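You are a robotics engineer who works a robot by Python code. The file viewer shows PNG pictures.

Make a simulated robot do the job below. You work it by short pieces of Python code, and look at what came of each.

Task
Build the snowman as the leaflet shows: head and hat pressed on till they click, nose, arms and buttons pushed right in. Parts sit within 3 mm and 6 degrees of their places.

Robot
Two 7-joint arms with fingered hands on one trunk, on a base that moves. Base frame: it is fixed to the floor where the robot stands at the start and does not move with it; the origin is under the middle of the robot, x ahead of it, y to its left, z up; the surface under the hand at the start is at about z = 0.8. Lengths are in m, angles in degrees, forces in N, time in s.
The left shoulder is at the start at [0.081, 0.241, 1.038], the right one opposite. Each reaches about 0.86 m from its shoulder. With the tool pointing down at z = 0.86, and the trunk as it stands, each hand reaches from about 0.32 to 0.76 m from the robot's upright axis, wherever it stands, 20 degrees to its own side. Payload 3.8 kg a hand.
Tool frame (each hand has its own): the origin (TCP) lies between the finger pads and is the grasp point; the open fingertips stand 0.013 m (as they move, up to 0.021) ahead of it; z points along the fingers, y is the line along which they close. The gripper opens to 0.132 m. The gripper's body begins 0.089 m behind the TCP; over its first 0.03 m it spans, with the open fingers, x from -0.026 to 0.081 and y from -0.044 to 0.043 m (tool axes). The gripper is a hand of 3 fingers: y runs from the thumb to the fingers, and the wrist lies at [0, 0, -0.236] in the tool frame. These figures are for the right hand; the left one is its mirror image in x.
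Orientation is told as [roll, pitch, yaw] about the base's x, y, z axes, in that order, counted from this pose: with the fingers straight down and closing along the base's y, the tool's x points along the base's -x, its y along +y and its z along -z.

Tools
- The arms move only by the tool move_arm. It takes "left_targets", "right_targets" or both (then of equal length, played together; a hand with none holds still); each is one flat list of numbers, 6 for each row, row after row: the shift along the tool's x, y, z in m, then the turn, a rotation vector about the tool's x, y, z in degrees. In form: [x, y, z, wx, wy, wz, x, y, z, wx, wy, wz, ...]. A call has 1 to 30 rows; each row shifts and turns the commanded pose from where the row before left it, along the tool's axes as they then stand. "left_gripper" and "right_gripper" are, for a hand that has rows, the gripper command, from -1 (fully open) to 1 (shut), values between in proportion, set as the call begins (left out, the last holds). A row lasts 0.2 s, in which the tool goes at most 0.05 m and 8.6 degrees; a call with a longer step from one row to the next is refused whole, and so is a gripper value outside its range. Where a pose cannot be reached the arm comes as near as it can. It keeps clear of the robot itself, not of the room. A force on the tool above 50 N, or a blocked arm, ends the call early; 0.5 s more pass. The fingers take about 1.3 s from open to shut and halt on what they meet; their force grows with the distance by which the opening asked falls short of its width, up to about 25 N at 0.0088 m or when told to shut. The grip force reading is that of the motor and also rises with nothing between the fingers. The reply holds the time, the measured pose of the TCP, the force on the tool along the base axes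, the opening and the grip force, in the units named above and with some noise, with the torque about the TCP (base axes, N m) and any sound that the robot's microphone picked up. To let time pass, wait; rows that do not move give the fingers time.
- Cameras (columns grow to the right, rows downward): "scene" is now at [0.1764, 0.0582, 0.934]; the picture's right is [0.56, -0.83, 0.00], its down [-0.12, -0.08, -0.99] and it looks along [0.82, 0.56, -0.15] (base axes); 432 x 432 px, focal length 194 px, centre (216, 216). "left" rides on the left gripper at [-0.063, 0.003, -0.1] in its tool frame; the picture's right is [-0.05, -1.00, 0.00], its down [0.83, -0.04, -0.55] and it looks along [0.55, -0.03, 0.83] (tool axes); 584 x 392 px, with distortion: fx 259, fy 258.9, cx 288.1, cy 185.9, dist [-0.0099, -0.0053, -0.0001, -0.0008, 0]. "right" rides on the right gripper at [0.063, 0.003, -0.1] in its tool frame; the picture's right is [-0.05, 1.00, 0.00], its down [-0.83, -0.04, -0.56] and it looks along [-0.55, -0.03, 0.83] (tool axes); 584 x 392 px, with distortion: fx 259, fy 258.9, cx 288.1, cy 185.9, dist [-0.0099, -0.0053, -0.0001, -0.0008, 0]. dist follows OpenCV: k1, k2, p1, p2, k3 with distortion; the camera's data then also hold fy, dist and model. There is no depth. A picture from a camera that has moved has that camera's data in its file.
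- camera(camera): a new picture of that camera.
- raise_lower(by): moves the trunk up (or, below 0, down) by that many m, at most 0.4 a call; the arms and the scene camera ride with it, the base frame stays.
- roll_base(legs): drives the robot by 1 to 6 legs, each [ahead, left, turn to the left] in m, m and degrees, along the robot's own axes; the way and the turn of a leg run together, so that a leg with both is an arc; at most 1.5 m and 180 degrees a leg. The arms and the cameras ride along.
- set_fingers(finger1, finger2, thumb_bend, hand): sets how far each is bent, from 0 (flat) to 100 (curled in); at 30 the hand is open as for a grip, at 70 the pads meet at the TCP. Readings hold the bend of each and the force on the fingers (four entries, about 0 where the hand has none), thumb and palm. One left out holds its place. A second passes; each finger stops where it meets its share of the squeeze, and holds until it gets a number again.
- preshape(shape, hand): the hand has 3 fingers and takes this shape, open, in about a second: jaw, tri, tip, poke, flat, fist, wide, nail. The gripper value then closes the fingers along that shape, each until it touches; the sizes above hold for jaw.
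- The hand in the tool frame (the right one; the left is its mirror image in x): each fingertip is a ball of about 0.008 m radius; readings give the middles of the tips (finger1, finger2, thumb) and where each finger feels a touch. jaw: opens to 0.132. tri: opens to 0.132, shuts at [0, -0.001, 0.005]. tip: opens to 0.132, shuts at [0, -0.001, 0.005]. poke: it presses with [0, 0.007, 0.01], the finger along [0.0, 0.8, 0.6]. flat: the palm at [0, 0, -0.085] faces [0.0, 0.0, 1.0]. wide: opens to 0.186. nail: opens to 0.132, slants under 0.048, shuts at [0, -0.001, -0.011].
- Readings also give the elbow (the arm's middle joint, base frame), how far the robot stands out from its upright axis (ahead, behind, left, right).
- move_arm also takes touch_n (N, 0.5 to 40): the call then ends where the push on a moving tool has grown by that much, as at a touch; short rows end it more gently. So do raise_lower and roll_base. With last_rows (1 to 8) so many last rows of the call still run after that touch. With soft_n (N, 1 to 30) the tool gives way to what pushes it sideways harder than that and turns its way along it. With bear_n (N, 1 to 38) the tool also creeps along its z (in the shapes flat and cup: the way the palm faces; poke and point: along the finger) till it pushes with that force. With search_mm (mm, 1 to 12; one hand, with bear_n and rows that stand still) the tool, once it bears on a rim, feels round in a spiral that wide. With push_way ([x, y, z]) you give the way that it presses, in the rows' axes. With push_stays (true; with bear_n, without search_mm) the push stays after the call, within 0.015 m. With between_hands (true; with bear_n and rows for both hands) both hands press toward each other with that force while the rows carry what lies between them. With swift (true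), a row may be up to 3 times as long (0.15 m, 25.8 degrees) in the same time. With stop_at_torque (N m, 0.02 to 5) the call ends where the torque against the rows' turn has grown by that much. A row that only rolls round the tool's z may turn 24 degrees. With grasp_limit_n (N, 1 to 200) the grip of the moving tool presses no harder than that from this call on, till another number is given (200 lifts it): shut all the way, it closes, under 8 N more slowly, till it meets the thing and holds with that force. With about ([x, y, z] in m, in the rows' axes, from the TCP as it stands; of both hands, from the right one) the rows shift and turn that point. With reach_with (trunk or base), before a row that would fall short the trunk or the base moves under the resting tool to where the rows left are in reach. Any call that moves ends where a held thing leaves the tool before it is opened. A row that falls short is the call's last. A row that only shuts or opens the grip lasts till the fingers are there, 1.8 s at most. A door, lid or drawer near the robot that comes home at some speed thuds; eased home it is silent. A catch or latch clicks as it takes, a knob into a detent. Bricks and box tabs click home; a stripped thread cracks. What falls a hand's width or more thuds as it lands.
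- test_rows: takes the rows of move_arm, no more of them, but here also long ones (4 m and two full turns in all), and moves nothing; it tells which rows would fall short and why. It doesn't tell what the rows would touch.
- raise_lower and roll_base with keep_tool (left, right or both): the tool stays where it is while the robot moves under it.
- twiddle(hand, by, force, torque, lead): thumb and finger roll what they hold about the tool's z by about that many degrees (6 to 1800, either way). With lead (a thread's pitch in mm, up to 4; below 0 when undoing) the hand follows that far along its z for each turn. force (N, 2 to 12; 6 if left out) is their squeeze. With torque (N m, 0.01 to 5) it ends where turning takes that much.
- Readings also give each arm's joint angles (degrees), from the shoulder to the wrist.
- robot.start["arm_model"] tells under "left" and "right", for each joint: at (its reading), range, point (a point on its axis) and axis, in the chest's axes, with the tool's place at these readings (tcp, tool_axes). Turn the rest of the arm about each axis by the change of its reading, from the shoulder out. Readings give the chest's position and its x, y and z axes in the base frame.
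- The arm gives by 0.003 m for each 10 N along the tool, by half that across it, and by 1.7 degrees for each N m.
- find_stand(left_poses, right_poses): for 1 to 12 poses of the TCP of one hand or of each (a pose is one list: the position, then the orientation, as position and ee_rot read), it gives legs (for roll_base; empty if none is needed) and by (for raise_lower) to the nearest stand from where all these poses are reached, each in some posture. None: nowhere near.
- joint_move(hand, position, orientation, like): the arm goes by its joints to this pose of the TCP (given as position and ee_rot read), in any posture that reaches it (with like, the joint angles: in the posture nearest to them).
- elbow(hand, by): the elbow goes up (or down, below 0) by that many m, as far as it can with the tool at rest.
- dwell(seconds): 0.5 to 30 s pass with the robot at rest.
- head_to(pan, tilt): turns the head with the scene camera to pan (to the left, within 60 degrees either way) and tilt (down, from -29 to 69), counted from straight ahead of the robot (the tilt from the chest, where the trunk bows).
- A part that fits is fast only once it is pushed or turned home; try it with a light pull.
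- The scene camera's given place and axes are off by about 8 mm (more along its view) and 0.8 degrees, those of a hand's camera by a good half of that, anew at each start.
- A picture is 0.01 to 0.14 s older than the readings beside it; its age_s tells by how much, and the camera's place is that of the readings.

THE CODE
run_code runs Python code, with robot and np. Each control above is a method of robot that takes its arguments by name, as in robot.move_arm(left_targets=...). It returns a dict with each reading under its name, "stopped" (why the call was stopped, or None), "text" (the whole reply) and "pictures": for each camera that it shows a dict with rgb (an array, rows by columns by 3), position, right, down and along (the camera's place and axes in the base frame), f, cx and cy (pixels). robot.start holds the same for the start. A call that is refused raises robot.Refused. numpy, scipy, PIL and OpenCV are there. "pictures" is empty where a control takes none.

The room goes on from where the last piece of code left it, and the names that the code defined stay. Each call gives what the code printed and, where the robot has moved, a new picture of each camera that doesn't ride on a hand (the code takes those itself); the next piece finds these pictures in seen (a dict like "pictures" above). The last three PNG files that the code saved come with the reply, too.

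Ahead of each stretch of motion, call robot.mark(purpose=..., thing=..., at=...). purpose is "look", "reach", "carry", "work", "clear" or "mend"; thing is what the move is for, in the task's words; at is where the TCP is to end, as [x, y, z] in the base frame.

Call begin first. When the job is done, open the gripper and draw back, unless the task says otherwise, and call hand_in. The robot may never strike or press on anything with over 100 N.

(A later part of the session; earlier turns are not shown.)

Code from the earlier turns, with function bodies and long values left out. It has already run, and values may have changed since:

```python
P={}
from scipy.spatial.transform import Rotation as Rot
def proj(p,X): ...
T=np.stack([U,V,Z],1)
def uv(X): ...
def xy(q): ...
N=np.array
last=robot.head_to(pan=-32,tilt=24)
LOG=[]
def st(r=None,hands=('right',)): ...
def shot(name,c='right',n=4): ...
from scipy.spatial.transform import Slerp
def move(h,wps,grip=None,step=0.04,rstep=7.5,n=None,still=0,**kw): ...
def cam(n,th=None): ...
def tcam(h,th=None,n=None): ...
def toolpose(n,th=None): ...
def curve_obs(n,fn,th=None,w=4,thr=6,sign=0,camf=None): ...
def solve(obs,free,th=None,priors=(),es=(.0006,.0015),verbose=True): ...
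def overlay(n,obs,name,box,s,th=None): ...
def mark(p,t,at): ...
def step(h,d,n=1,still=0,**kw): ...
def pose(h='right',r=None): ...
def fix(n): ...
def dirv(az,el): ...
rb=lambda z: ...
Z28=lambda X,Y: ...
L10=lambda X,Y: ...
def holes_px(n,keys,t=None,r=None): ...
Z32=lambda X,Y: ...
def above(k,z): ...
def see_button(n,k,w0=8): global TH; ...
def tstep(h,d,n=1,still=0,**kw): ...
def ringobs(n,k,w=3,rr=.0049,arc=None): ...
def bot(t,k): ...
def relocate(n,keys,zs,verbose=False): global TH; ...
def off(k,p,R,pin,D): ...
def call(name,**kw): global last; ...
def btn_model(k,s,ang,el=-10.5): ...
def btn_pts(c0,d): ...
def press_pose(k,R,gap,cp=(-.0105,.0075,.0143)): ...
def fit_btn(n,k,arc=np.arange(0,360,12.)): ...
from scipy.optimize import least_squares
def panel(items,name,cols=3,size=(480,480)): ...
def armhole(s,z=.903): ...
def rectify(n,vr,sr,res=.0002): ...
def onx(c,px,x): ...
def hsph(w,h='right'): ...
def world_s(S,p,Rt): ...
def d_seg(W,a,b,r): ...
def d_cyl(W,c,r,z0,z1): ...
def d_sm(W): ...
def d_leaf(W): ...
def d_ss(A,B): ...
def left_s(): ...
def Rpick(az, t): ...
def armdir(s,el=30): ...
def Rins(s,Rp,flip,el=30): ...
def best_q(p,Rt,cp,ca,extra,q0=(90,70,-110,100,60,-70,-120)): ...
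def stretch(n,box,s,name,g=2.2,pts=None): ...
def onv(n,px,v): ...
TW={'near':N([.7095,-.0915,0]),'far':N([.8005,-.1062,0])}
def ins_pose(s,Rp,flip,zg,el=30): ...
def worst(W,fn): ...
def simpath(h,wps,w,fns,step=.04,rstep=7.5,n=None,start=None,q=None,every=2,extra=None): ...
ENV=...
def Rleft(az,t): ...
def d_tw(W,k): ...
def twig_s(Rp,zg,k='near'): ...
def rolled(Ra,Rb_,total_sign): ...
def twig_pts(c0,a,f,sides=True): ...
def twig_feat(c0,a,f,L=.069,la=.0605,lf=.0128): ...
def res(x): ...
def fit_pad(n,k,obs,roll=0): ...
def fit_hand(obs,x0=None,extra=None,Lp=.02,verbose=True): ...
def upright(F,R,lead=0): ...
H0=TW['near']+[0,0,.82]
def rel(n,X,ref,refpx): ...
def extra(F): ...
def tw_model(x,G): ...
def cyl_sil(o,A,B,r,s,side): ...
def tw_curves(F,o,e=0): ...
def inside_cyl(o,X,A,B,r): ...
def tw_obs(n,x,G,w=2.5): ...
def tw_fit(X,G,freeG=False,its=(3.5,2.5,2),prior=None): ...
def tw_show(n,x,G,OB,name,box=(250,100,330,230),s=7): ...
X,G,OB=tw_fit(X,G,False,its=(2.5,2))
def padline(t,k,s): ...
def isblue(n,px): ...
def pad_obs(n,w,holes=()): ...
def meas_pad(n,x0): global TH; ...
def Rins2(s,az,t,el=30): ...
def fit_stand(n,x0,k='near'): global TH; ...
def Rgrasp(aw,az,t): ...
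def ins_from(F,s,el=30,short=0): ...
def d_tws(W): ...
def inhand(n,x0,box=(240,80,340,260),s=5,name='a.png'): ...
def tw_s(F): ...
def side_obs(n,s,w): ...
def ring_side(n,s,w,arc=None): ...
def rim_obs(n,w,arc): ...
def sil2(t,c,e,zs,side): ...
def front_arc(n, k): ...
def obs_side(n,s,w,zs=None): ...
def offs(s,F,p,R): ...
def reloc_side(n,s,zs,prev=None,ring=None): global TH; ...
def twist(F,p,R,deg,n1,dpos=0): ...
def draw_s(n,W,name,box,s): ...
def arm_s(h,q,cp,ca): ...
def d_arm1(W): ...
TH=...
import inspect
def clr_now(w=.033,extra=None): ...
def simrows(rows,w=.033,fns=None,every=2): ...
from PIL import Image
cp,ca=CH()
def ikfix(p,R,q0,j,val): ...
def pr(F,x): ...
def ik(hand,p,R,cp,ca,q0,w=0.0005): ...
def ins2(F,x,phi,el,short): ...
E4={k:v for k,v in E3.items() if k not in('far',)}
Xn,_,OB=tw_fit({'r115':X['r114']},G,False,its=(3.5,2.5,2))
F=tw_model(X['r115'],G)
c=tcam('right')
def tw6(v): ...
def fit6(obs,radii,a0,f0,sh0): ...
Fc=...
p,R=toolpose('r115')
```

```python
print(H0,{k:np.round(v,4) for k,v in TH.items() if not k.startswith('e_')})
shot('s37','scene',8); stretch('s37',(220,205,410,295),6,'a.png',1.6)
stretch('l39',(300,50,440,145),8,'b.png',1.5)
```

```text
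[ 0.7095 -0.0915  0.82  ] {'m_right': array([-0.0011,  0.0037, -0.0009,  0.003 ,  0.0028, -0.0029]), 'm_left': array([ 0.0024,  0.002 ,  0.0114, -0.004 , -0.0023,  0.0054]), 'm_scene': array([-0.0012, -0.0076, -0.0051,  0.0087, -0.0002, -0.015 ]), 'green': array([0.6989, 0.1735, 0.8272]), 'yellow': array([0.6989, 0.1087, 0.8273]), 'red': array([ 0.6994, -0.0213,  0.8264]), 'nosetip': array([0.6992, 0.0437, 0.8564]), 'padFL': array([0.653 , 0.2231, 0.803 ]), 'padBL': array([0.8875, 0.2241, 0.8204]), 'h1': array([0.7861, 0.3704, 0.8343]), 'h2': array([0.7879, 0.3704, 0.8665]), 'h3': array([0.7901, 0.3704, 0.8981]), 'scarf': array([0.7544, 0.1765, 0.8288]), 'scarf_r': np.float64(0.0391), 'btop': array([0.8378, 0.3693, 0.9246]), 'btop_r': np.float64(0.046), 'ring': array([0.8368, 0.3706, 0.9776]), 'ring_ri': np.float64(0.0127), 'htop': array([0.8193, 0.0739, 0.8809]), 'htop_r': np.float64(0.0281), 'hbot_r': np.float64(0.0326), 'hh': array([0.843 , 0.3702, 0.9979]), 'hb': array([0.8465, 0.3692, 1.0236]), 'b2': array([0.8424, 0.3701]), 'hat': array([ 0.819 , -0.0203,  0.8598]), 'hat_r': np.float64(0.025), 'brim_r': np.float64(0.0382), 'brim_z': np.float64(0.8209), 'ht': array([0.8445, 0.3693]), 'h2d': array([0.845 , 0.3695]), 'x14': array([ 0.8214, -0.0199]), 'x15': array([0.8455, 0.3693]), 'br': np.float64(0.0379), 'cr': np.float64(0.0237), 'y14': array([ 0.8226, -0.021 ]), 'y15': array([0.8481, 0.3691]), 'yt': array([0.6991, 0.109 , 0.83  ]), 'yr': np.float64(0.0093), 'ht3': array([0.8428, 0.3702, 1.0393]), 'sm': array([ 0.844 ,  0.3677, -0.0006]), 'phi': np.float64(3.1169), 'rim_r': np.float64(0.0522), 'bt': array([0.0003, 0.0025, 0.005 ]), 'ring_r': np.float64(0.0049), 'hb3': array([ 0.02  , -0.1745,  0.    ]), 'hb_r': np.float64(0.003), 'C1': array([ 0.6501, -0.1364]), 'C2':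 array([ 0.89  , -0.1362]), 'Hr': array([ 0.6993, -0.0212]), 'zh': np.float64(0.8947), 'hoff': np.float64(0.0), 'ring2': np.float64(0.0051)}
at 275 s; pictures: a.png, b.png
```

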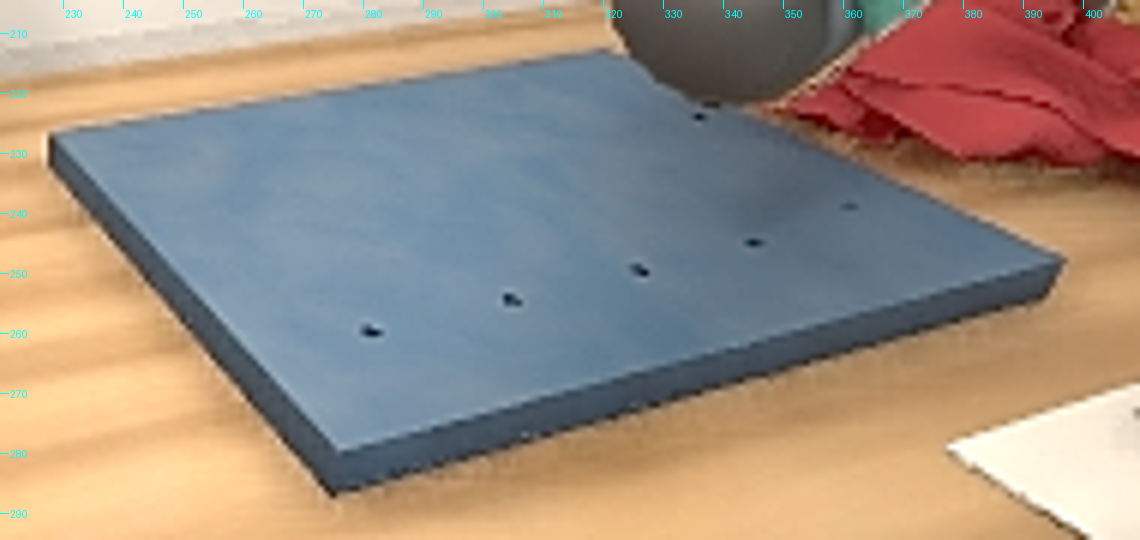

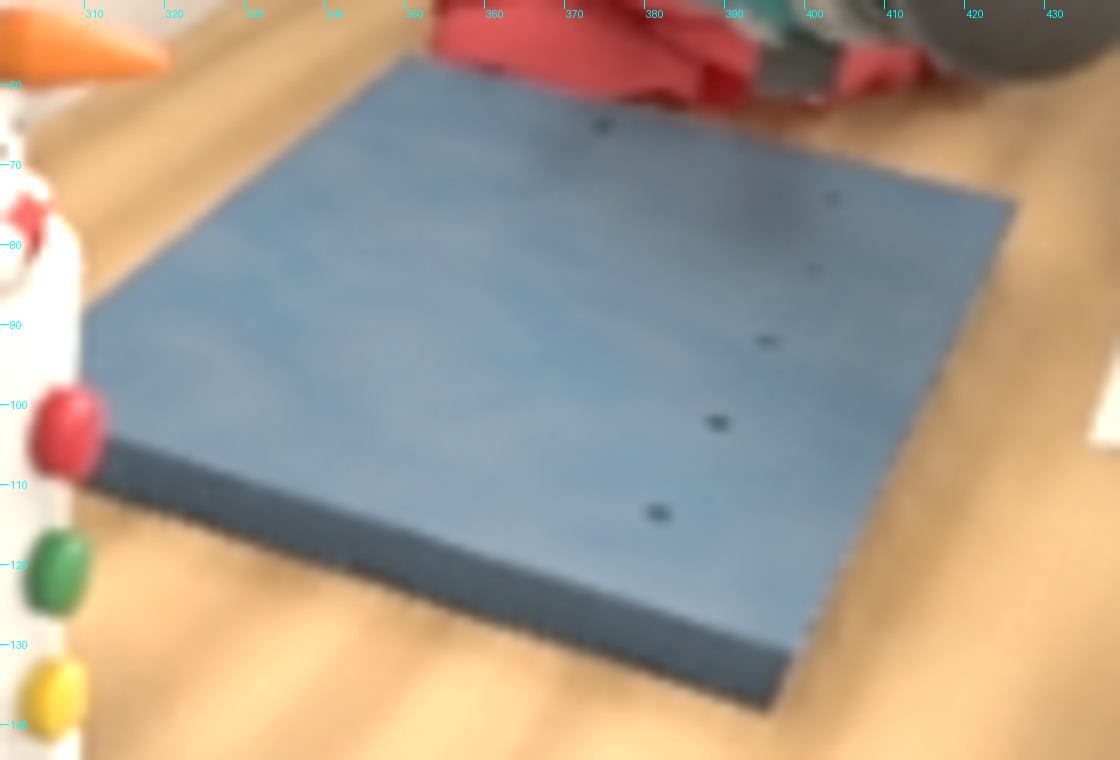

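```python
from scipy import ndimage as ndi
def holefit(n,Xh,th=None,r=12):
    cc=cam(n); px=proj(cc,N(Xh))[0]; im=P[n]['rgb'].astype(float).sum(2); x0,y0=int(px[0]),int(px[1])
    if not(r<x0<im.shape[1]-r and r<y0<im.shape[0]-r): return None
    sub=im[y0-r:y0+r+1,x0-r:x0+r+1]; bg=np.median(sub); m=sub<(bg+sub.min())/2; lab,_=ndi.label(m); k=lab[np.unravel_index(sub.argmin(),sub.shape)]
    mm=ndi.binary_dilation(lab==k,iterations=2); wgt=np.clip((bg-sub)/(bg-np.percentile(sub[lab==k],25)),0,1)*mm; yy,xx=np.mgrid[y0-r:y0+r+1,x0-r:x0+r+1]
    cx,cy=(wgt*xx).sum()/wgt.sum(),(wgt*yy).sum()/wgt.sum()
    a=np.linspace(0,2*np.pi,60,endpoint=False); q=proj(cc,N(Xh)+.003*np.c_[np.cos(a),np.sin(a),0*a]); A=abs((q[:,0]*np.roll(q[:,1],1)-q[:,1]*np.roll(q[:,0],1)).sum())/2
    return np.round([cx,cy],1),np.round(N([cx,cy])-px,1),round(.003*np.sqrt(wgt.sum()/A),5),round(bg/sub.min(),1),round(np.linalg.norm(cc['position']-Xh),2)
print('far',holefit('r115',TW['far']+[0,0,.82]))
for n in P:
    if n[0]=='r' and n[1:].isdigit() and int(n[1:])>=36:
        for nm,Xh in (('green',[.6989,.1735,.82]),('yellow',[.6989,.1087,.82]),('red',[.6993,-.0212,.82]),('nose',[.6992,.0437,.82])):
            cc=cam(n)
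            if (N(Xh)-cc['position'])@cc['along']>.05:
                o=holefit(n,N(Xh))
                if o and o[4]<.25 and o[3]>2.2 and np.abs(o[1]).max()<4: print(n,nm,o)
# pin radius from r113
stretch('r113',(280,200,310,232),20,'a.png',2.2); F3=tw_model(X['r113'],G); print('depth',(F3['sh']+F3['a']*.004-c['position'])@c['along'])
```

```text
far (array([292.4, 238.1]), array([1.7, 4.3]), np.float64(0.00357), np.float64(9.0), np.float64(0.18))
r36 green (array([331.3, 233.8]), array([-1.1, -2.8]), np.float64(0.00593), np.float64(4.9), np.float64(0.17))
r36 nose (array([230.4,  14.5]), array([-1.6,  0.7]), np.float64(0.00278), np.float64(13.9), np.float64(0.12))
r37 nose (array([228.6,  14.8]), array([ 0. , -2.5]), np.float64(0.00286), np.float64(14.4), np.float64(0.12))
r38 yellow (array([293.9, 135.1]), array([ 2.3, -1. ]), np.float64(0.0035), np.float64(7.5), np.float64(0.16))
r38 nose (array([240.6,  15.4]), array([ 2.3, -1.1]), np.float64(0.00353), np.float64(14.4), np.float64(0.15))
r55 yellow (array([227.9,  15.7]), array([-1.9, -2.1]), np.float64(0.00259), np.float64(9.9), np.float64(0.12))
r56 yellow (array([231.1,  14.8]), array([ 0.2, -1. ]), np.float64(0.00192), np.float64(7.3), np.float64(0.12))
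r57 green (array([291.5, 136.5]), array([ 0.6, -1.7]), np.float64(0.00338), np.float64(9.9), np.float64(0.16))
r57 yellow (array([237.2,  17. ]), array([-0.5, -2.5]), np.float64(0.00355), np.float64(7.7), np.float64(0.15))
r69 yellow (array([355.8, 261.9]), array([0.4, 1. ]), np.float64(0.00345), np.float64(16.2), np.float64(0.24))
r69 nose (array([333.2, 206. ]), array([0.5, 0.5]), np.float64(0.00344), np.float64(23.5), np.float64(0.19))
r70 yellow (array([359.1, 294.9]), array([1.5, 2.4]), np.float64(0.00345), np.float64(12.3), np.float64(0.23))
r70 nose (array([334.6, 239.1]), array([1.4, 1.4]), np.float64(0.00351), np.float64(54.0), np.float64(0.18))
r71 yellow (array([358.9, 296.4]), array([0.5, 1.1]), np.float64(0.00338), np.float64(12.1), np.float64(0.22))
r71 nose (array([333.9, 239.6]), array([0.4, 0.2]), np.float64(0.00347), np.float64(65.8), np.float64(0.17))
r72 yellow (array([352. , 266.8]), array([ 0.3, -0.7]), np.float64(0.00333), np.float64(14.9), np.float64(0.24))
r72 red (array([295.2, 131.9]), array([ 0.2, -1.3]), np.float64(0.00353), np.float64(9.4), np.float64(0.16))
r72 nose (array([328.1, 212.5]), array([-0.3, -0. ]), np.float64(0.00277), np.float64(9.3), np.float64(0.19))
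r77 red (array([353.7, 238.8]), array([0.2, 0.1]), np.float64(0.00349), np.float64(7.4), np.float64(0.19))
r78 red (array([374.8, 304.3]), array([-0.6, -0.3]), np.float64(0.00356), np.float64(7.8), np.float64(0.16))
r79 red (array([373.9, 301.8]), array([-0.4,  1.8]), np.float64(0.00298), np.float64(7.8), np.float64(0.16))
r80 red (array([368.8, 302.8]), array([-0.9, -0.5]), np.float64(0.00349), np.float64(7.2), np.float64(0.17))
r81 red (array([365.1, 305.8]), array([-0.1, -0.1]), np.float64(0.00352), np.float64(10.5), np.float64(0.18))
r82 red (array([365.2, 305.8]), array([-1.6, -1.8]), np.float64(0.0035), np.float64(10.8), np.float64(0.18))
r83 red (array([365.2, 305.8]), array([-0. , -0.1]), np.float64(0.00351), np.float64(10.6), np.float64(0.18))
r84 red (array([361. , 277.9]), array([ 0., -0.]), np.float64(0.00358), np.float64(8.6), np.float64(0.19))
r84 nose (array([422.9, 375.6]), array([1.8, 0. ]), np.float64(0.00277), np.float64(3.0), np.float64(0.21))
r85 red (array([371.6, 280.4]), array([0.2, 0.3]), np.float64(0.00328), np.float64(8.8), np.float64(0.19))
r86 red (array([373.1, 278. ]), array([-2.6, -0.5]), np.float64(0.00178), np.float64(3.1), np.float64(0.18))
r88 red (array([369.2, 263.9]), array([-1.7, -0.1]), np.float64(0.00236), np.float64(5.6), np.float64(0.18))
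r89 red (array([373.6, 266.5]), array([-0.3,  0.2]), np.float64(0.00358), np.float64(8.2), np.float64(0.17))
r90 red (array([378.8, 327.3]), array([-1.5, -0.2]), np.float64(0.00348), np.float64(7.7), np.float64(0.14))
r91 red (array([379.1, 328.8]), array([-0.5, -0.2]), np.float64(0.00296), np.float64(4.6), np.float64(0.14))
r92 red (array([367.9, 341.3]), array([-0.7,  0.3]), np.float64(0.0035), np.float64(6.8), np.float64(0.16))
r93 red (array([367.8, 341.2]), array([-0.8,  0.2]), np.float64(0.00351), np.float64(6.8), np.float64(0.16))
depth 0.1510012969670026
at 275 s; pictures: a.png
```

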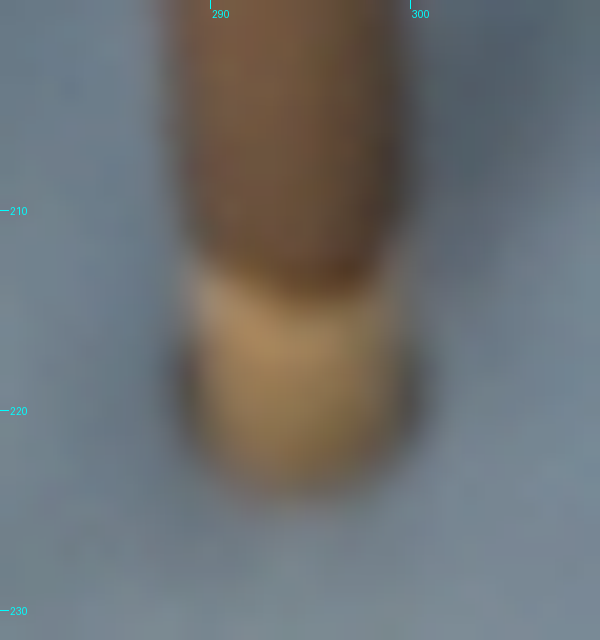

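```python
HG=N([.6989,.1735,.82])
def hang(F,faz,h):
    A=np.stack([N([0,0,-1.]),dirv(faz,0),np.cross([0,0,-1.],dirv(faz,0))],1); B=np.stack([F['a'],F['f'],np.cross(F['a'],F['f'])],1); Rh=A@B.T
    return HG+[0,0,h]-Rh@F['tip'],Rh
ph,Rh=hang(Fc,-107,.02); print(ph,Rh)
pk=uv(pose('right')[0]); Ra=T.T@pose('right')[1]; sl=Slerp([0,1],Rot.from_matrix([Ra,Rh])); print(np.degrees(Rot.from_matrix(Ra.T@Rh).magnitude()))
tip0=pk+Ra@Fc['tip']; wps=[]
for s_,r_,z_ in ((.25,.1,.858),(.5,.35,.85),(.8,.75,.843),(1,1,.84)):
    tp=tip0+(HG-tip0)*s_; tp[2]=z_; Rr=sl(r_).as_matrix(); wps.append((tp-Rr@Fc['tip'],T@Rr))
(pe,Re),qe,_=simpath('right',wps,.002,E4,extra=tw_s(Fc),every=2,step=.02,rstep=5)
# regrip
for az,t in ((-50,7),(-50,10),(-40,7),(-60,7)):
    Rg=Rpick(az,t); pg=HG+[0,0,.0095+.024]-Rg[:,2]*.004; q,e,ea=ik('right',xy(pg),T@Rg,cp,ca,qe,w=.0005)
    W=np.r_[world_s(hsph(.03),pg,Rg),arm_s('right',q,cp,ca)]; print(az,t,q.round(0),'e%.1f'%(e*1e3),{k:round(float(f(W)),3) for k,f in E4.items()},'table %.3f'%((W[:,2]-W[:,3]).min()-.8))
for dist in (.022,.024,.026):
  for roll in (-45,-55,-65,-75):
    Fx=tw_model(N([dist,0,.004,np.radians(7),0,np.radians(roll)]),G); pi,Ri=ins_from(Fx,-1,29,short=.0045); W=world_s(hsph(.016),pi,Ri); print(dist,roll,worst(W,d_sm))
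```

```text
[0.7051 0.1757 0.9087] [[ 0.2436 -0.9202  0.3064]
 [-0.9615 -0.2705 -0.0479]
 [ 0.127  -0.2829 -0.9507]]
67.73043845005935
  1 [ 0.783 -0.064  0.889] [  83.   76. -123.  101.   22.  -84. -122.] e0 sm 0.226 leaf 0.021 gun 0.129 shelf 0.233 pad 0.037 head 0.200 arm1 0.317 left 0.472
  3 [ 0.771 -0.027  0.891] [  85.   75. -121.  106.   26.  -88. -121.] e0 sm 0.206 leaf 0.036 gun 0.121 shelf 0.227 pad 0.034 head 0.199 arm1 0.297 left 0.436
  5 [0.759 0.013 0.894] [  87.   77. -118.  112.   32.  -88. -121.] e0 sm 0.190 leaf 0.055 gun 0.124 shelf 0.223 pad 0.029 head 0.201 arm1 0.289 left 0.407
  7 [0.747 0.05  0.899] [  89.   78. -114.  116.   39.  -86. -121.] e0 sm 0.184 leaf 0.074 gun 0.135 shelf 0.220 pad 0.026 head 0.200 arm1 0.291 left 0.387
  9 [0.738 0.079 0.903] [  91.   81. -111.  119.   46.  -81. -121.] e0 sm 0.191 leaf 0.089 gun 0.152 shelf 0.218 pad 0.023 head 0.193 arm1 0.286 left 0.383
  11 [0.729 0.106 0.907] [  93.   84. -108.  121.   53.  -75. -122.] e0 sm 0.184 leaf 0.099 gun 0.161 shelf 0.215 pad 0.021 head 0.195 arm1 0.283 left 0.389
  13 [0.72  0.133 0.909] [  93.   87. -105.  122.   61.  -69. -123.] e0 sm 0.173 leaf 0.106 gun 0.159 shelf 0.215 pad 0.018 head 0.201 arm1 0.269 left 0.397
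  15 [0.71  0.161 0.909] [  93.   89. -103.  122.   68.  -62. -123.] e0 sm 0.160 leaf 0.108 gun 0.155 shelf 0.214 pad 0.016 head 0.208 arm1 0.255 left 0.406
  16 [0.705 0.176 0.909] [  93.   90. -102.  122.   71.  -59. -124.] e0 sm 0.153 leaf 0.108 gun 0.153 shelf 0.214 pad 0.015 head 0.211 arm1 0.248 left 0.401
min {'sm': 0.153, 'leaf': 0.015, 'gun': 0.121, 'shelf': 0.214, 'pad': 0.015, 'head': 0.193, 'arm1': 0.248, 'left': 0.383} 17 rows
-50 7 [  90.   29. -137.  104.   52. -113.  -92.] e0.0 {'sm': 0.119, 'leaf': 0.186, 'gun': 0.096, 'shelf': 0.21, 'pad': -0.002, 'head': 0.101, 'arm1': 0.211, 'left': 0.276} table 0.018
-50 10 [  90.   32. -135.  106.   51. -112.  -93.] e0.0 {'sm': 0.119, 'leaf': 0.181, 'gun': 0.095, 'shelf': 0.202, 'pad': 0.004, 'head': 0.098, 'arm1': 0.211, 'left': 0.272} table 0.024
-40 7 [  89.   32. -140.  110.   41. -115.  -91.] e0.0 {'sm': 0.128, 'leaf': 0.173, 'gun': 0.061, 'shelf': 0.211, 'pad': -0.002, 'head': 0.107, 'arm1': 0.218, 'left': 0.31} table 0.018
-60 7 [  91.   27. -135.   96.   63. -111.  -94.] e0.0 {'sm': 0.113, 'leaf': 0.198, 'gun': 0.128, 'shelf': 0.209, 'pad': -0.002, 'head': 0.102, 'arm1': 0.201, 'left': 0.248} table 0.018
0.022 -45 [('th6', -0.0018), ('th7', -0.0018), ('th3', 0.0024)]
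0.022 -55 [('th6', -0.0004), ('th2', 0.002), ('th3', 0.0024)]
0.022 -65 [('th2', 0.0018), ('th3', 0.0024), ('th1', 0.0039)]
0.022 -75 [('th2', 0.002), ('th3', 0.0025), ('th1', 0.0037)]
0.024 -45 [('th6', -0.0001), ('th7', -0.0001), ('th8', 0.0042)]
0.024 -55 [('th6', 0.0013), ('th2', 0.004), ('th3', 0.0043)]
0.024 -65 [('th2', 0.0038), ('th3', 0.0043), ('th1', 0.0057)]
0.024 -75 [('th2', 0.004), ('th3', 0.0044), ('th1', 0.0055)]
0.026 -45 [('th7', 0.0016), ('th6', 0.0017), ('housing6', 0.005)]
0.026 -55 [('th6', 0.0031), ('th2', 0.006), ('th3', 0.0062)]
0.026 -65 [('th2', 0.0058), ('th3', 0.0062), ('th1', 0.0075)]
0.026 -75 [('th2', 0.006), ('th3', 0.0064), ('th1', 0.0074)]
at 275 s; pictures: none, as the robot has not moved
```

```python
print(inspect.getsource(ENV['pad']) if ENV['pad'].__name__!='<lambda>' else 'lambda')
for Hh in (HG,N([.6989,.1087,.82])):
  for az,t in ((-50,12),(-60,10),(-70,10),(-80,10),(-90,10),(-100,10),(-90,7)):
    Rg=Rpick(az,t); pg=Hh+[0,0,.0095+.026]-Rg[:,2]*.004; q,e,ea=ik('right',xy(pg),T@Rg,cp,ca,qe,w=.0005)
    W=np.r_[world_s(hsph(.03),pg,Rg),arm_s('right',q,cp,ca)]; print(Hh[1],az,t,q.round(0),'e%.1f'%(e*1e3),{k:round(float(f(W)),3) for k,f in E4.items() if k in('sm','leaf','gun','head','left')},worst(W[:42],E4['pad'])[:2],'table %.3f'%((W[:,2]-W[:,3]).min()-.8))
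for t in (10,12):
 for dist in (.026,):
  for roll in (-45,-55,-65,-75,-90):
    Fx=tw_model(N([dist,0,.004,np.radians(t),0,np.radians(roll)]),G); pi,Ri=ins_from(Fx,-1,29,short=.0045); W=world_s(hsph(.016),pi,Ri); q,e,ea=ik('right',xy(pi),T@Ri,cp,ca,qe,w=.0005); print(t,dist,roll,worst(W,d_sm),q.round(0))
```

```text
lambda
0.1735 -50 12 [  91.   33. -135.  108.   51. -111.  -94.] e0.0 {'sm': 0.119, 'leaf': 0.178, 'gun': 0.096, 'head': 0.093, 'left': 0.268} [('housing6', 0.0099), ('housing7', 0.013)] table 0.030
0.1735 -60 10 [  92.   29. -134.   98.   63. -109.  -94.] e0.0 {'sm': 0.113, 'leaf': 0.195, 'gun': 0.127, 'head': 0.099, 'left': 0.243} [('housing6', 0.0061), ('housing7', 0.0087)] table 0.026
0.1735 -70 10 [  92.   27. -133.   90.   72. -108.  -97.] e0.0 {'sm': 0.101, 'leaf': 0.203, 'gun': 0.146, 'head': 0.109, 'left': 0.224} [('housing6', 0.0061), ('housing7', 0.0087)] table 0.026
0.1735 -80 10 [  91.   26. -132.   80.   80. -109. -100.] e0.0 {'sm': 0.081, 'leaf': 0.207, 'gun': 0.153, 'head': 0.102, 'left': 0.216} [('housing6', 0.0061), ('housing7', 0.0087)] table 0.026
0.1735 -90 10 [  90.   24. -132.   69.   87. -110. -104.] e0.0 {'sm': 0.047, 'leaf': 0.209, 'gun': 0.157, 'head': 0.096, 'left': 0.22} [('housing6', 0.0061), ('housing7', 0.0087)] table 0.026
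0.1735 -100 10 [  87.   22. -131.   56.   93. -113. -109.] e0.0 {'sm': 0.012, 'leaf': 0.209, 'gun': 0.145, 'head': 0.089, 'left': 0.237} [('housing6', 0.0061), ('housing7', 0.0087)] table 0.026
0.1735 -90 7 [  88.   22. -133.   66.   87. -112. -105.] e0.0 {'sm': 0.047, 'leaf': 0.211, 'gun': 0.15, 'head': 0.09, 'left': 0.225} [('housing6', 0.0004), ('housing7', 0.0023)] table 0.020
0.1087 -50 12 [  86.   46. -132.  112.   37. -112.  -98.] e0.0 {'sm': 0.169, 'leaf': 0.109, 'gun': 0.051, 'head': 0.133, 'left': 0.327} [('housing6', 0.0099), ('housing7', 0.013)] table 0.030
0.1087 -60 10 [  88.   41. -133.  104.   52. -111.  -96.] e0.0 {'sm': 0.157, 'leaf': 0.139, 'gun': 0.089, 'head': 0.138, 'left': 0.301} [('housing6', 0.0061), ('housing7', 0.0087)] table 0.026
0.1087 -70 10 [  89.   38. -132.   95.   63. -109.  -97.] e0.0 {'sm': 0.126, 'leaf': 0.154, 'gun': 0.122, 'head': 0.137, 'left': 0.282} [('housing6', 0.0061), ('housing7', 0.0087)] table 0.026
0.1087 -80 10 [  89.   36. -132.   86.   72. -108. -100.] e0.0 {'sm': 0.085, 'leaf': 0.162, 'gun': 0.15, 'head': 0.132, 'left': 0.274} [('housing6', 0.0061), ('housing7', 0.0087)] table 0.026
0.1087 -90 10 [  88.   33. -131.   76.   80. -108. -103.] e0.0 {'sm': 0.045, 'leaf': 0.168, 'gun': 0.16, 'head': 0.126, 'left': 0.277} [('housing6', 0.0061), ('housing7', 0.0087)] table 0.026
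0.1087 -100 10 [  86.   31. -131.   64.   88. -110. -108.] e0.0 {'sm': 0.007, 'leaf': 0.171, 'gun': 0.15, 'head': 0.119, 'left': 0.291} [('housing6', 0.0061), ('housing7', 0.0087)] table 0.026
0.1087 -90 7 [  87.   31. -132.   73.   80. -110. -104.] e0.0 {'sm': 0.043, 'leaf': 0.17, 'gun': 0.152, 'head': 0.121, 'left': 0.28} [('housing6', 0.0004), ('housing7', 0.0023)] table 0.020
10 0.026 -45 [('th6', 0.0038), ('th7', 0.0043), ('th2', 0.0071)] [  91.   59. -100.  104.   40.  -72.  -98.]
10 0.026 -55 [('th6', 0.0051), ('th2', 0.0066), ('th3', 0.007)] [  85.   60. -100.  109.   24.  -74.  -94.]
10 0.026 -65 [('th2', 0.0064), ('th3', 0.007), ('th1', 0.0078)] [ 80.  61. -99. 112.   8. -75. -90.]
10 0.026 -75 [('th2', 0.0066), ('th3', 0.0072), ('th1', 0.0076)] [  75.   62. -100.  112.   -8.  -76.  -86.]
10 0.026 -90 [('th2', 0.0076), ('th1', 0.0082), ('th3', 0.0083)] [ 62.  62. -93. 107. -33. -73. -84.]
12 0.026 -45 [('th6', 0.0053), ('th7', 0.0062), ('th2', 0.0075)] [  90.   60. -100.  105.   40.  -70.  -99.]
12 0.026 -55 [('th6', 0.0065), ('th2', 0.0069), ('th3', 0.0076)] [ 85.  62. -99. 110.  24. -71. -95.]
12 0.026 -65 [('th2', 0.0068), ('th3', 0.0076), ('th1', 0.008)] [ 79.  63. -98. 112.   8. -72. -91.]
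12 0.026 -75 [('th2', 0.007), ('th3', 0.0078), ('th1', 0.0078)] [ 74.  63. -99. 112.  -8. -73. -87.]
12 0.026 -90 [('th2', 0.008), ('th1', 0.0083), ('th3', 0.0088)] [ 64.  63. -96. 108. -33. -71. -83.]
at 275 s; pictures: none, as the robot has not moved
```

```python
ph,Rh=hang(Fc,-120,.018); sl=Slerp([0,1],Rot.from_matrix([Ra,Rh])); wps=[]
for s_,r_,z_ in ((.25,.1,.858),(.5,.35,.849),(.8,.75,.841),(1,1,.838)):
    tp=tip0+(HG-tip0)*s_; tp[2]=z_; Rr=sl(r_).as_matrix(); wps.append((tp-Rr@Fc['tip'],T@Rr))
mark('mend','second twig arm',hang(Fc,-120,-.012)[0])
move('right',wps,step=.02,rstep=5); st()
shot('r116',n=8); Image.fromarray(np.clip(P['r116']['rgb'].astype(float)*1.4,0,255).astype('uint8')).resize((1168,784),Image.LANCZOS).save('b.png')
stretch('r116',(255,90,355,230),7,'a.png',1.9)
```

```text
t 278.6 base [0.2096 0.4439] 12.2 chest z 1.1827 stops 1
right tcp [0.7048 0.1758 0.9059] z [ 0.291 -0.115 -0.95 ] y [-0.957 -0.053 -0.287] F [ 0.1 -0.3 -0.8] Tq [-0.   -0.01  0.  ]
   q [88.4, 86.6, -96.8, 121.0, 70.1, -65.2, -109.8] elbow [ 0.491 -0.029  1.255] clr 0.1 leafTop
   w 0.0007 gf 5.4 tip bend [72.0, 71.0, 71.0] ff [0.0, 0.0, 0.0, 0.0, 0.0, 0.0] tips [[0.0121, 0.0034, 0.0044], [-0.0119, 0.005, 0.0043], [-0.0002, -0.0053, 0.0017]]
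at 279 s; pictures: scene, b.png, a.png
```

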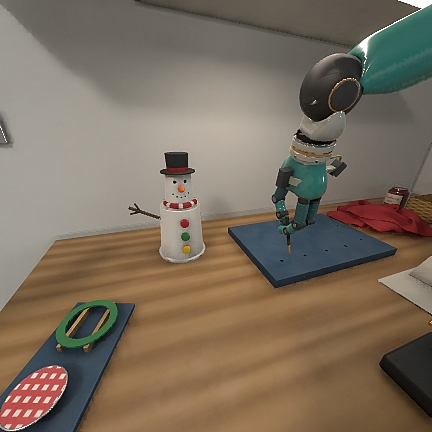

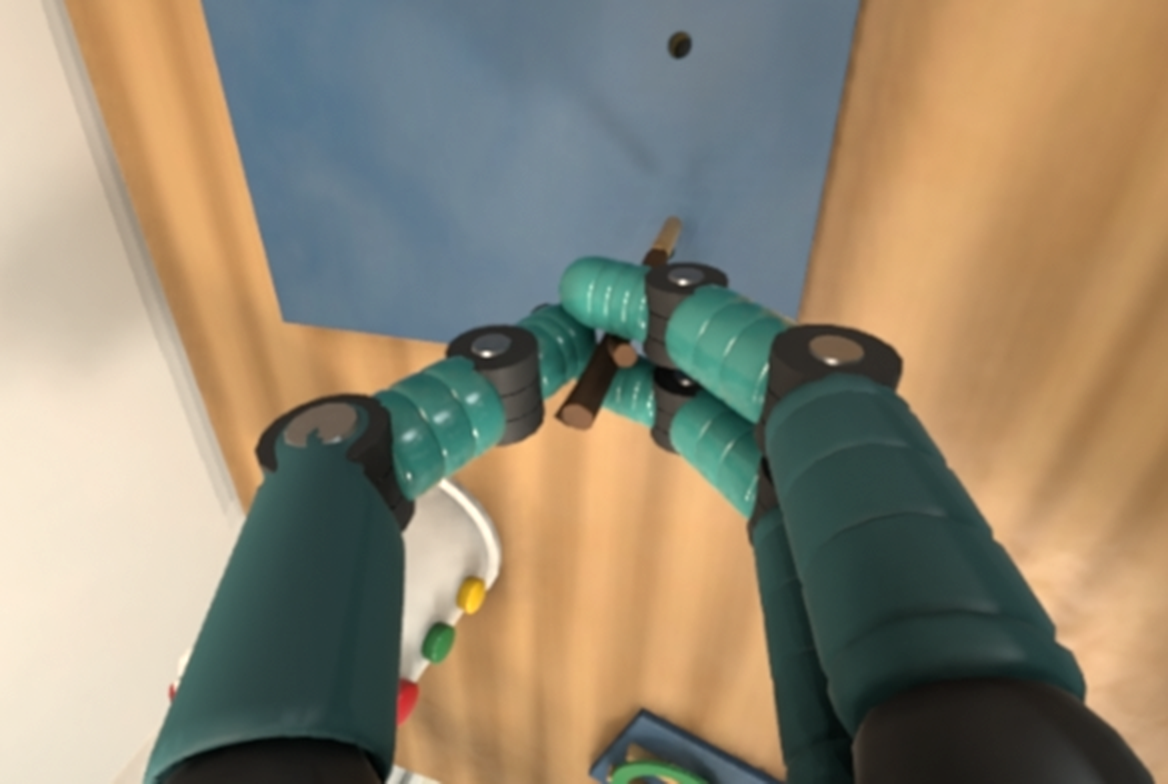

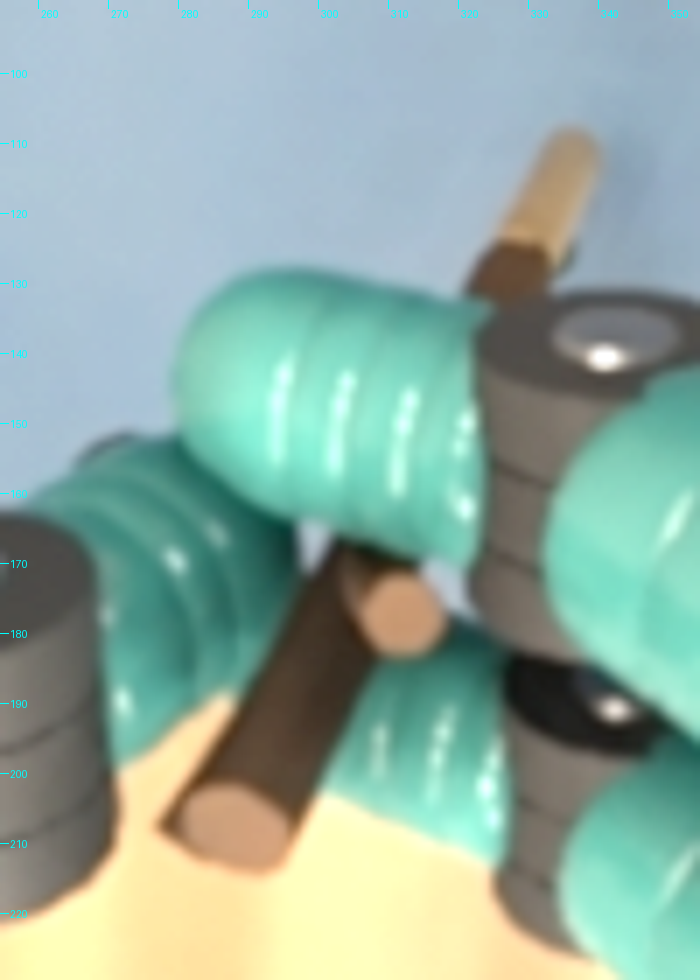

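```python
def pad_obs2(n,w,holes=('Y',)):
    g=[]
    fl=N([.6499,.2236,.82]); 
    def line(t,k,s):
        c1,c2=np.r_[t['C1'],.82],np.r_[t['C2'],.82]; d=(c2-c1)/np.linalg.norm(c2-c1); nn=N([-d[1],d[0],0]); s=N(s)[:,None]
        return {'f':c1+nn*s,'b':c2+nn*s,'l':c1+nn*.36+d*s}[k]
    for k,s in [('f',np.arange(.2,.357,.005)),('b',np.arange(.15,.357,.005)),('l',np.arange(.004,.238,.005))]:
        o=curve_obs(n,lambda t,c,e,k=k,s=s:line(t,k,s+e*.002),w=w,thr=6)
        A=isblue(n,o['e']+o['nr']*2.5); B=isblue(n,o['e']-o['nr']*2.5)
        bl=lambda q:(q[:,2]>q[:,1]*1.05)&(q[:,2]>q[:,0]*1.15); br=lambda q:q[:,0]>q[:,2]*1.4
        o['ok']&=(bl(A)&br(B))|(bl(B)&br(A)); g.append(o)
    for k in holes:
        Xh={'Y':N([.6989,.1087,.82]),'G':HG}[k]; px=holefit(n,Xh,r=10)[0]
        for _ in range(4): g.append(dict(n=n,px=px,fn=lambda t,Xh=Xh:N([Xh])))
    return g
def reloc_pad(n,holes=('Y',),prev=None):
    global TH
    TH['e_'+n]=TH['e_'+prev].copy() if prev else np.zeros(6)
    for w in (4,2.5): g=pad_obs2(n,w,holes); TH=solve(g,['e_'+n],es=(.002,.002),verbose=(w<3))
    fix(n); print('e',TH['e_'+n]); return (g,)+toolpose(n)
g,p,R=reloc_pad('r116'); overlay('r116',g,'b.png',(90,0,440,200),3)
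Fc,vc=fit6({'top':(287.5,208,.5),'p':(312,177.3,.4),'sh':(328,129,1),'tip':(336,111.3,.7),'m':(283,204,2)},{'top':(.0033,8.4),'p':(.002,6.1),'tip':(.003,4.7)},Fc['a'],Fc['f'],Fc['sh'])
print({k:(p+R@Fc[k]).round(4) for k in('top','p','m','j','sh','tip')},R@Fc['a'],R@Fc['f'],'hole px',proj(cam('r116'),HG))
shot('s38','scene',12); shot('l40','left',12)
W3=N([p+R@Fc[k] for k in('top','p','m','j','sh','tip')]+[HG,[.6989,.1087,.82]])
stretch('s38',(270,215,315,270),14,'a.png',1.5,pts=proj(cam('s38'),W3)); stretch('l40',(365,55,410,120),12,'c.png',1.5,pts=proj(cam('l40'),W3))
```

```text
e_r116 [ 0.0006  0.0009 -0.0008 -0.0009 -0.0026 -0.0026] +- [0.0004 0.0004 0.0004 0.0017 0.0018 0.0012]
rms 0.54
e [ 0.0006  0.0009 -0.0008 -0.0009 -0.0026 -0.0026]
res [ 0.4 -0.5 -0.   0.  -0.5 -0.2  0.5 -0.1 -1.9  2.8  0.5 -2.6 -0.3]
{'sh': array([0.0042, 0.022 , 0.0405]), 'a': array([0.0863, 0.3388, 0.9369]), 'f': array([ 0.7948,  0.5437, -0.2698]), 'top': array([-0.0017, -0.0014, -0.024 ]), 'p': array([ 0.0091,  0.0083, -0.02  ]), 'm': array([-0.0112, -0.0056, -0.0131]), 'j': array([0.0005, 0.0074, 0.0003]), 'tip': array([0.0064, 0.0308, 0.0649])}
{'top': array([0.699 , 0.1805, 0.9303]), 'p': array([0.6911, 0.1687, 0.925 ]), 'm': array([0.7061, 0.1888, 0.9199]), 'j': array([0.6978, 0.1749, 0.9049]), 'sh': array([0.6957, 0.1658, 0.8631]), 'tip': array([0.6944, 0.1602, 0.8377])} [-0.0483 -0.2135 -0.9758] [-0.5869 -0.7843  0.2006] hole px [[332.5114 125.0474]]
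at 279 s; pictures: b.png, a.png, c.png
```

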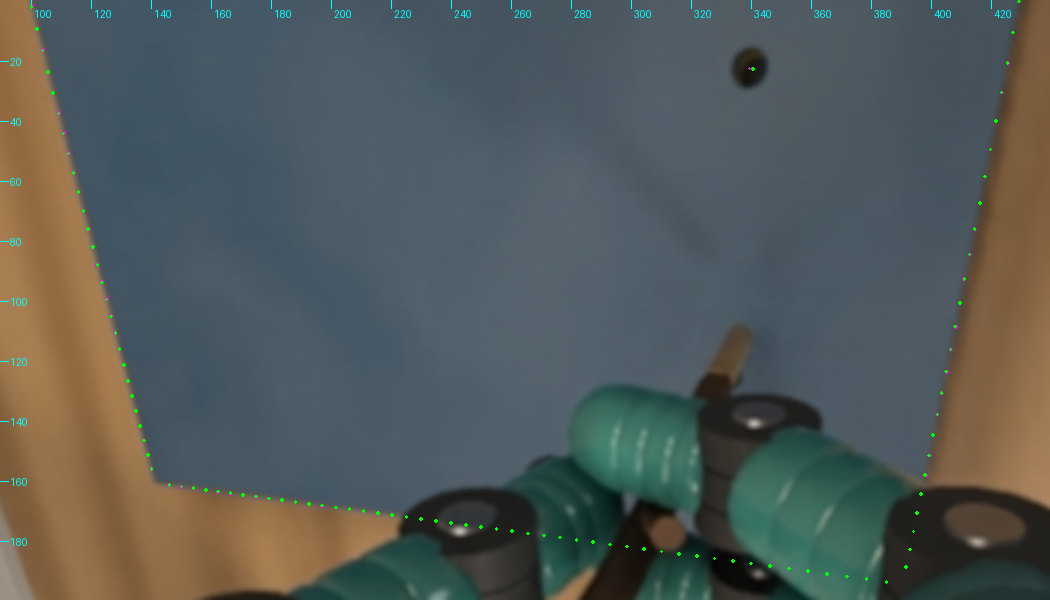

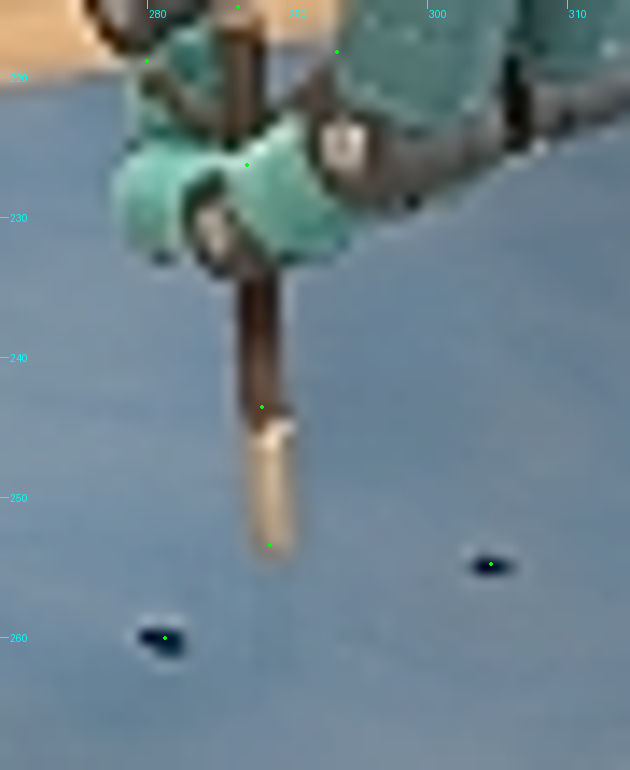

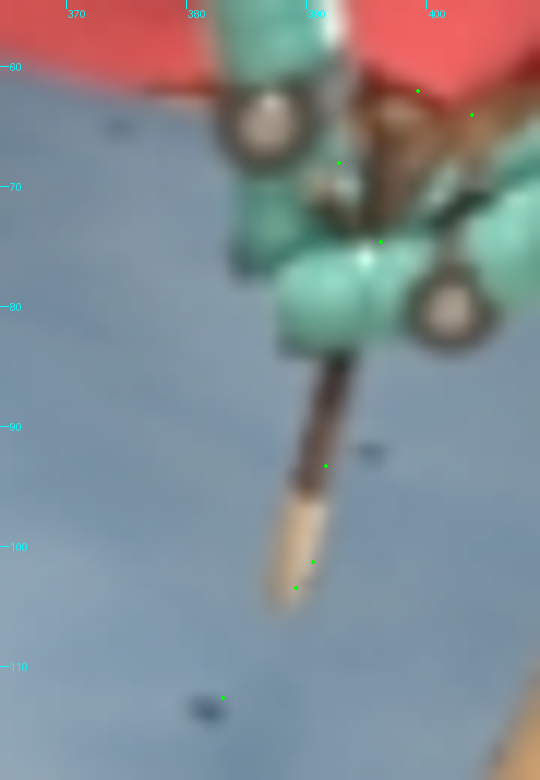

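```python
def fit6m(n,obs,radii,others,F0,verbose=True):
    p,R=toolpose(n); a0,f0=F0['a'],F0['f']; v0=np.r_[F0['sh'],Rot.from_matrix(np.stack([f0,np.cross(a0,f0),a0],1)).as_rotvec()]
    def res(v):
        F=tw6(v); r=[(proj(c,F[k])[0]-N(o[:2]))/o[2] for k,o in obs.items()]
        for k,(rr,px) in radii.items(): r.append([(259*rr/((F[k]-c['position'])@c['along'])-px)/.5])
        for m,(hpx,ob) in others.items():
            cc=cam(m); off=N(hpx)-proj(cc,HG)[0]
            for k,o in ob.items(): r.append((proj(cc,p+R@F[k])[0]+off-N(o[:2]))/o[2])
        return np.concatenate(r)
    s=least_squares(res,v0,x_scale=[.001]*3+[.02]*3,loss='soft_l1'); F=tw6(s.x); print('res',s.fun.round(1))
    print('tool',{k:np.round(F[k],4) for k in('j','a','f','tip')}); print('tip-hole',(p+R@F['tip']-HG).round(4),'dir',(R@F['a']).round(3),'f',(R@F['f']).round(3)); return F
Fc=fit6m('r116',{'top':(287.5,208,.5),'p':(312,177.3,.4),'sh':(328,129,1),'tip':(336,111.8,.7),'m':(283,204,2.5)},{'top':(.0033,8.4),'p':(.002,6.1)},
  {'s38':((281.1,260.1),{'sh':(288.3,245,.3),'tip':(289,254.2,.4)}),'l40':((381.7,113.6),{'sh':(390.3,95.7,.3),'tip':(388.4,104.9,.4)})},Fc)
```

```text
res [ 0.9 -1.3 -0.4  0.5  0.7  0.1  2.7 -0.6 -1.2  2.  -0.  -1.7 -1.3 -2.2 -0.8 -0.  -0.1 -2.5 -1.2  0.6]
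tool {'j': array([-0.0003,  0.0078,  0.0016]), 'a': array([0.0909, 0.3507, 0.9321]), 'f': array([ 0.7972,  0.5353, -0.2792]), 'tip': array([0.006 , 0.0319, 0.0658])}
tip-hole [-0.0053 -0.013   0.0164] dir [-0.061 -0.218 -0.974] f [-0.582 -0.785  0.212]
at 279 s; pictures: none, as the robot has not moved
```

```python
p,R=toolpose('r116'); aw=R@Fc['a']; ax=np.cross(aw,[0,0,-1.]); Q=Rot.from_rotvec(ax/np.linalg.norm(ax)*np.arcsin(np.linalg.norm(ax))).as_matrix()
Rn=Q@R; pn=HG+[0,0,.007]-Rn@Fc['tip']; print(pn-p)
def goto_rel(n,pn,Rn,**kw):
    p,R=toolpose(n); pk=uv(pose('right')[0]); Rk=T.T@pose('right')[1]
    return move('right',[(pk+pn-p,T@(Rn@R.T)@Rk)],**kw)
goto_rel('r116',pn,Rn,n=4); st()
shot('r117',n=10); shot('s39','scene',12); shot('l41','left',12)
g,p,R=reloc_pad('r117')
stretch('r117',(270,85,360,225),7,'b.png',1.9,pts=np.concatenate([proj(c,Fc[k]) for k in('top','p','m','sh','tip')]+[proj(cam('r117'),HG)]))
W3=N([p+R@Fc[k] for k in('sh','tip')]+[HG])
stretch('s39',(265,230,300,270),16,'a.png',1.5,pts=proj(cam('s39'),W3)); stretch('l41',(368,80,400,120),16,'c.png',1.5,pts=proj(cam('l41'),W3))
print('tip-hole',p+R@Fc['tip']-HG,R@Fc['a'])
```

```text
[ 0.0009 -0.003  -0.0072]
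Traceback (most recent call last):
  File "code237", line 6, in <module>
    goto_rel('r116',pn,Rn,n=4); st()
    ~~~~~~~~^^^^^^^^^^^^^^^^^^
TypeError: goto_rel() got multiple values for argument 'n'
at 279 s; pictures: none, as the robot has not moved
```

```python
def goto_rel(nm,pn,Rn,**kw):
    p,R=toolpose(nm); pk=uv(pose('right')[0]); Rk=T.T@pose('right')[1]
    return move('right',[(pk+pn-p,T@(Rn@R.T)@Rk)],**kw)
goto_rel('r116',pn,Rn,n=4); st()
shot('r117',n=10); shot('s39','scene',12); shot('l41','left',12)
g,p,R=reloc_pad('r117')
stretch('r117',(270,85,360,225),7,'b.png',1.9,pts=np.concatenate([proj(c,Fc[k]) for k in('top','p','m','sh','tip')]+[proj(cam('r117'),HG)]))
W3=N([p+R@Fc[k] for k in('sh','tip')]+[HG])
stretch('s39',(265,230,300,270),16,'a.png',1.5,pts=proj(cam('s39'),W3)); stretch('l41',(368,80,400,120),16,'c.png',1.5,pts=proj(cam('l41'),W3))
print('tip-hole',p+R@Fc['tip']-HG,R@Fc['a'])
```

```text
t 279.9 base [0.2096 0.4439] 12.2 chest z 1.1827 stops 1
right tcp [0.7087 0.1726 0.899 ] z [ 0.349  0.09  -0.933] y [-0.937  0.013 -0.349] F [-0.1 -0.2 -0.4] Tq [-0.   -0.01 -0.02]
   q [83.0, 94.1, -96.0, 121.6, 70.3, -48.1, -112.9] elbow [ 0.455 -0.055  1.258] clr 0.074 leafTop
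   w 0.0007 gf 6.3 tip bend [72.0, 71.0, 71.0] ff [0.1, 0.0, 0.0, 0.0, 0.0, 0.0] tips [[0.0121, 0.0034, 0.0044], [-0.0119, 0.005, 0.0043], [-0.0002, -0.0053, 0.0017]]
Traceback (most recent call last):
  File "code238", line 6, in <module>
    g,p,R=reloc_pad('r117')
          ~~~~~~~~~^^^^^^^^
  File "code235", line 19, in reloc_pad
    for w in (4,2.5): g=pad_obs2(n,w,holes); TH=solve(g,['e_'+n],es=(.002,.002),verbose=(w<3))
                        ~~~~~~~~^^^^^^^^^^^
  File "code235", line 13, in pad_obs2
    Xh={'Y':N([.6989,.1087,.82]),'G':HG}[k]; px=holefit(n,Xh,r=10)[0]
                                                ~~~~~~~~~~~~~~~~~~^^^
TypeError: 'NoneType' object is not subscriptable
at 280 s; pictures: scene
```

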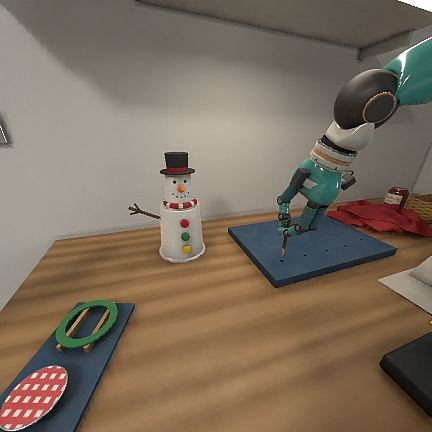

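```python
g,p,R=reloc_pad('r117',holes=())
stretch('r117',(270,85,360,225),7,'b.png',1.9,pts=np.concatenate([proj(c,Fc[k]) for k in('top','p','m','sh','tip')]+[proj(cam('r117'),HG)]))
W3=N([p+R@Fc[k] for k in('sh','tip')]+[HG])
stretch('s39',(265,230,300,270),16,'a.png',1.5,pts=proj(cam('s39'),W3)); stretch('l41',(368,80,400,120),16,'c.png',1.5,pts=proj(cam('l41'),W3))
print('tip-hole',p+R@Fc['tip']-HG,R@Fc['a'])
```

```text
e_r117 [ 0.0015  0.0007  0.0011  0.0001 -0.0004 -0.0012] +- [0.0004 0.0005 0.0004 0.0018 0.0019 0.0016]
rms 0.22
e [ 0.0015  0.0007  0.0011  0.0001 -0.0004 -0.0012]
tip-hole [ 0.0028 -0.0012  0.0067] [-0.0024 -0.0027 -1.    ]
at 280 s; pictures: b.png, a.png, c.png
```

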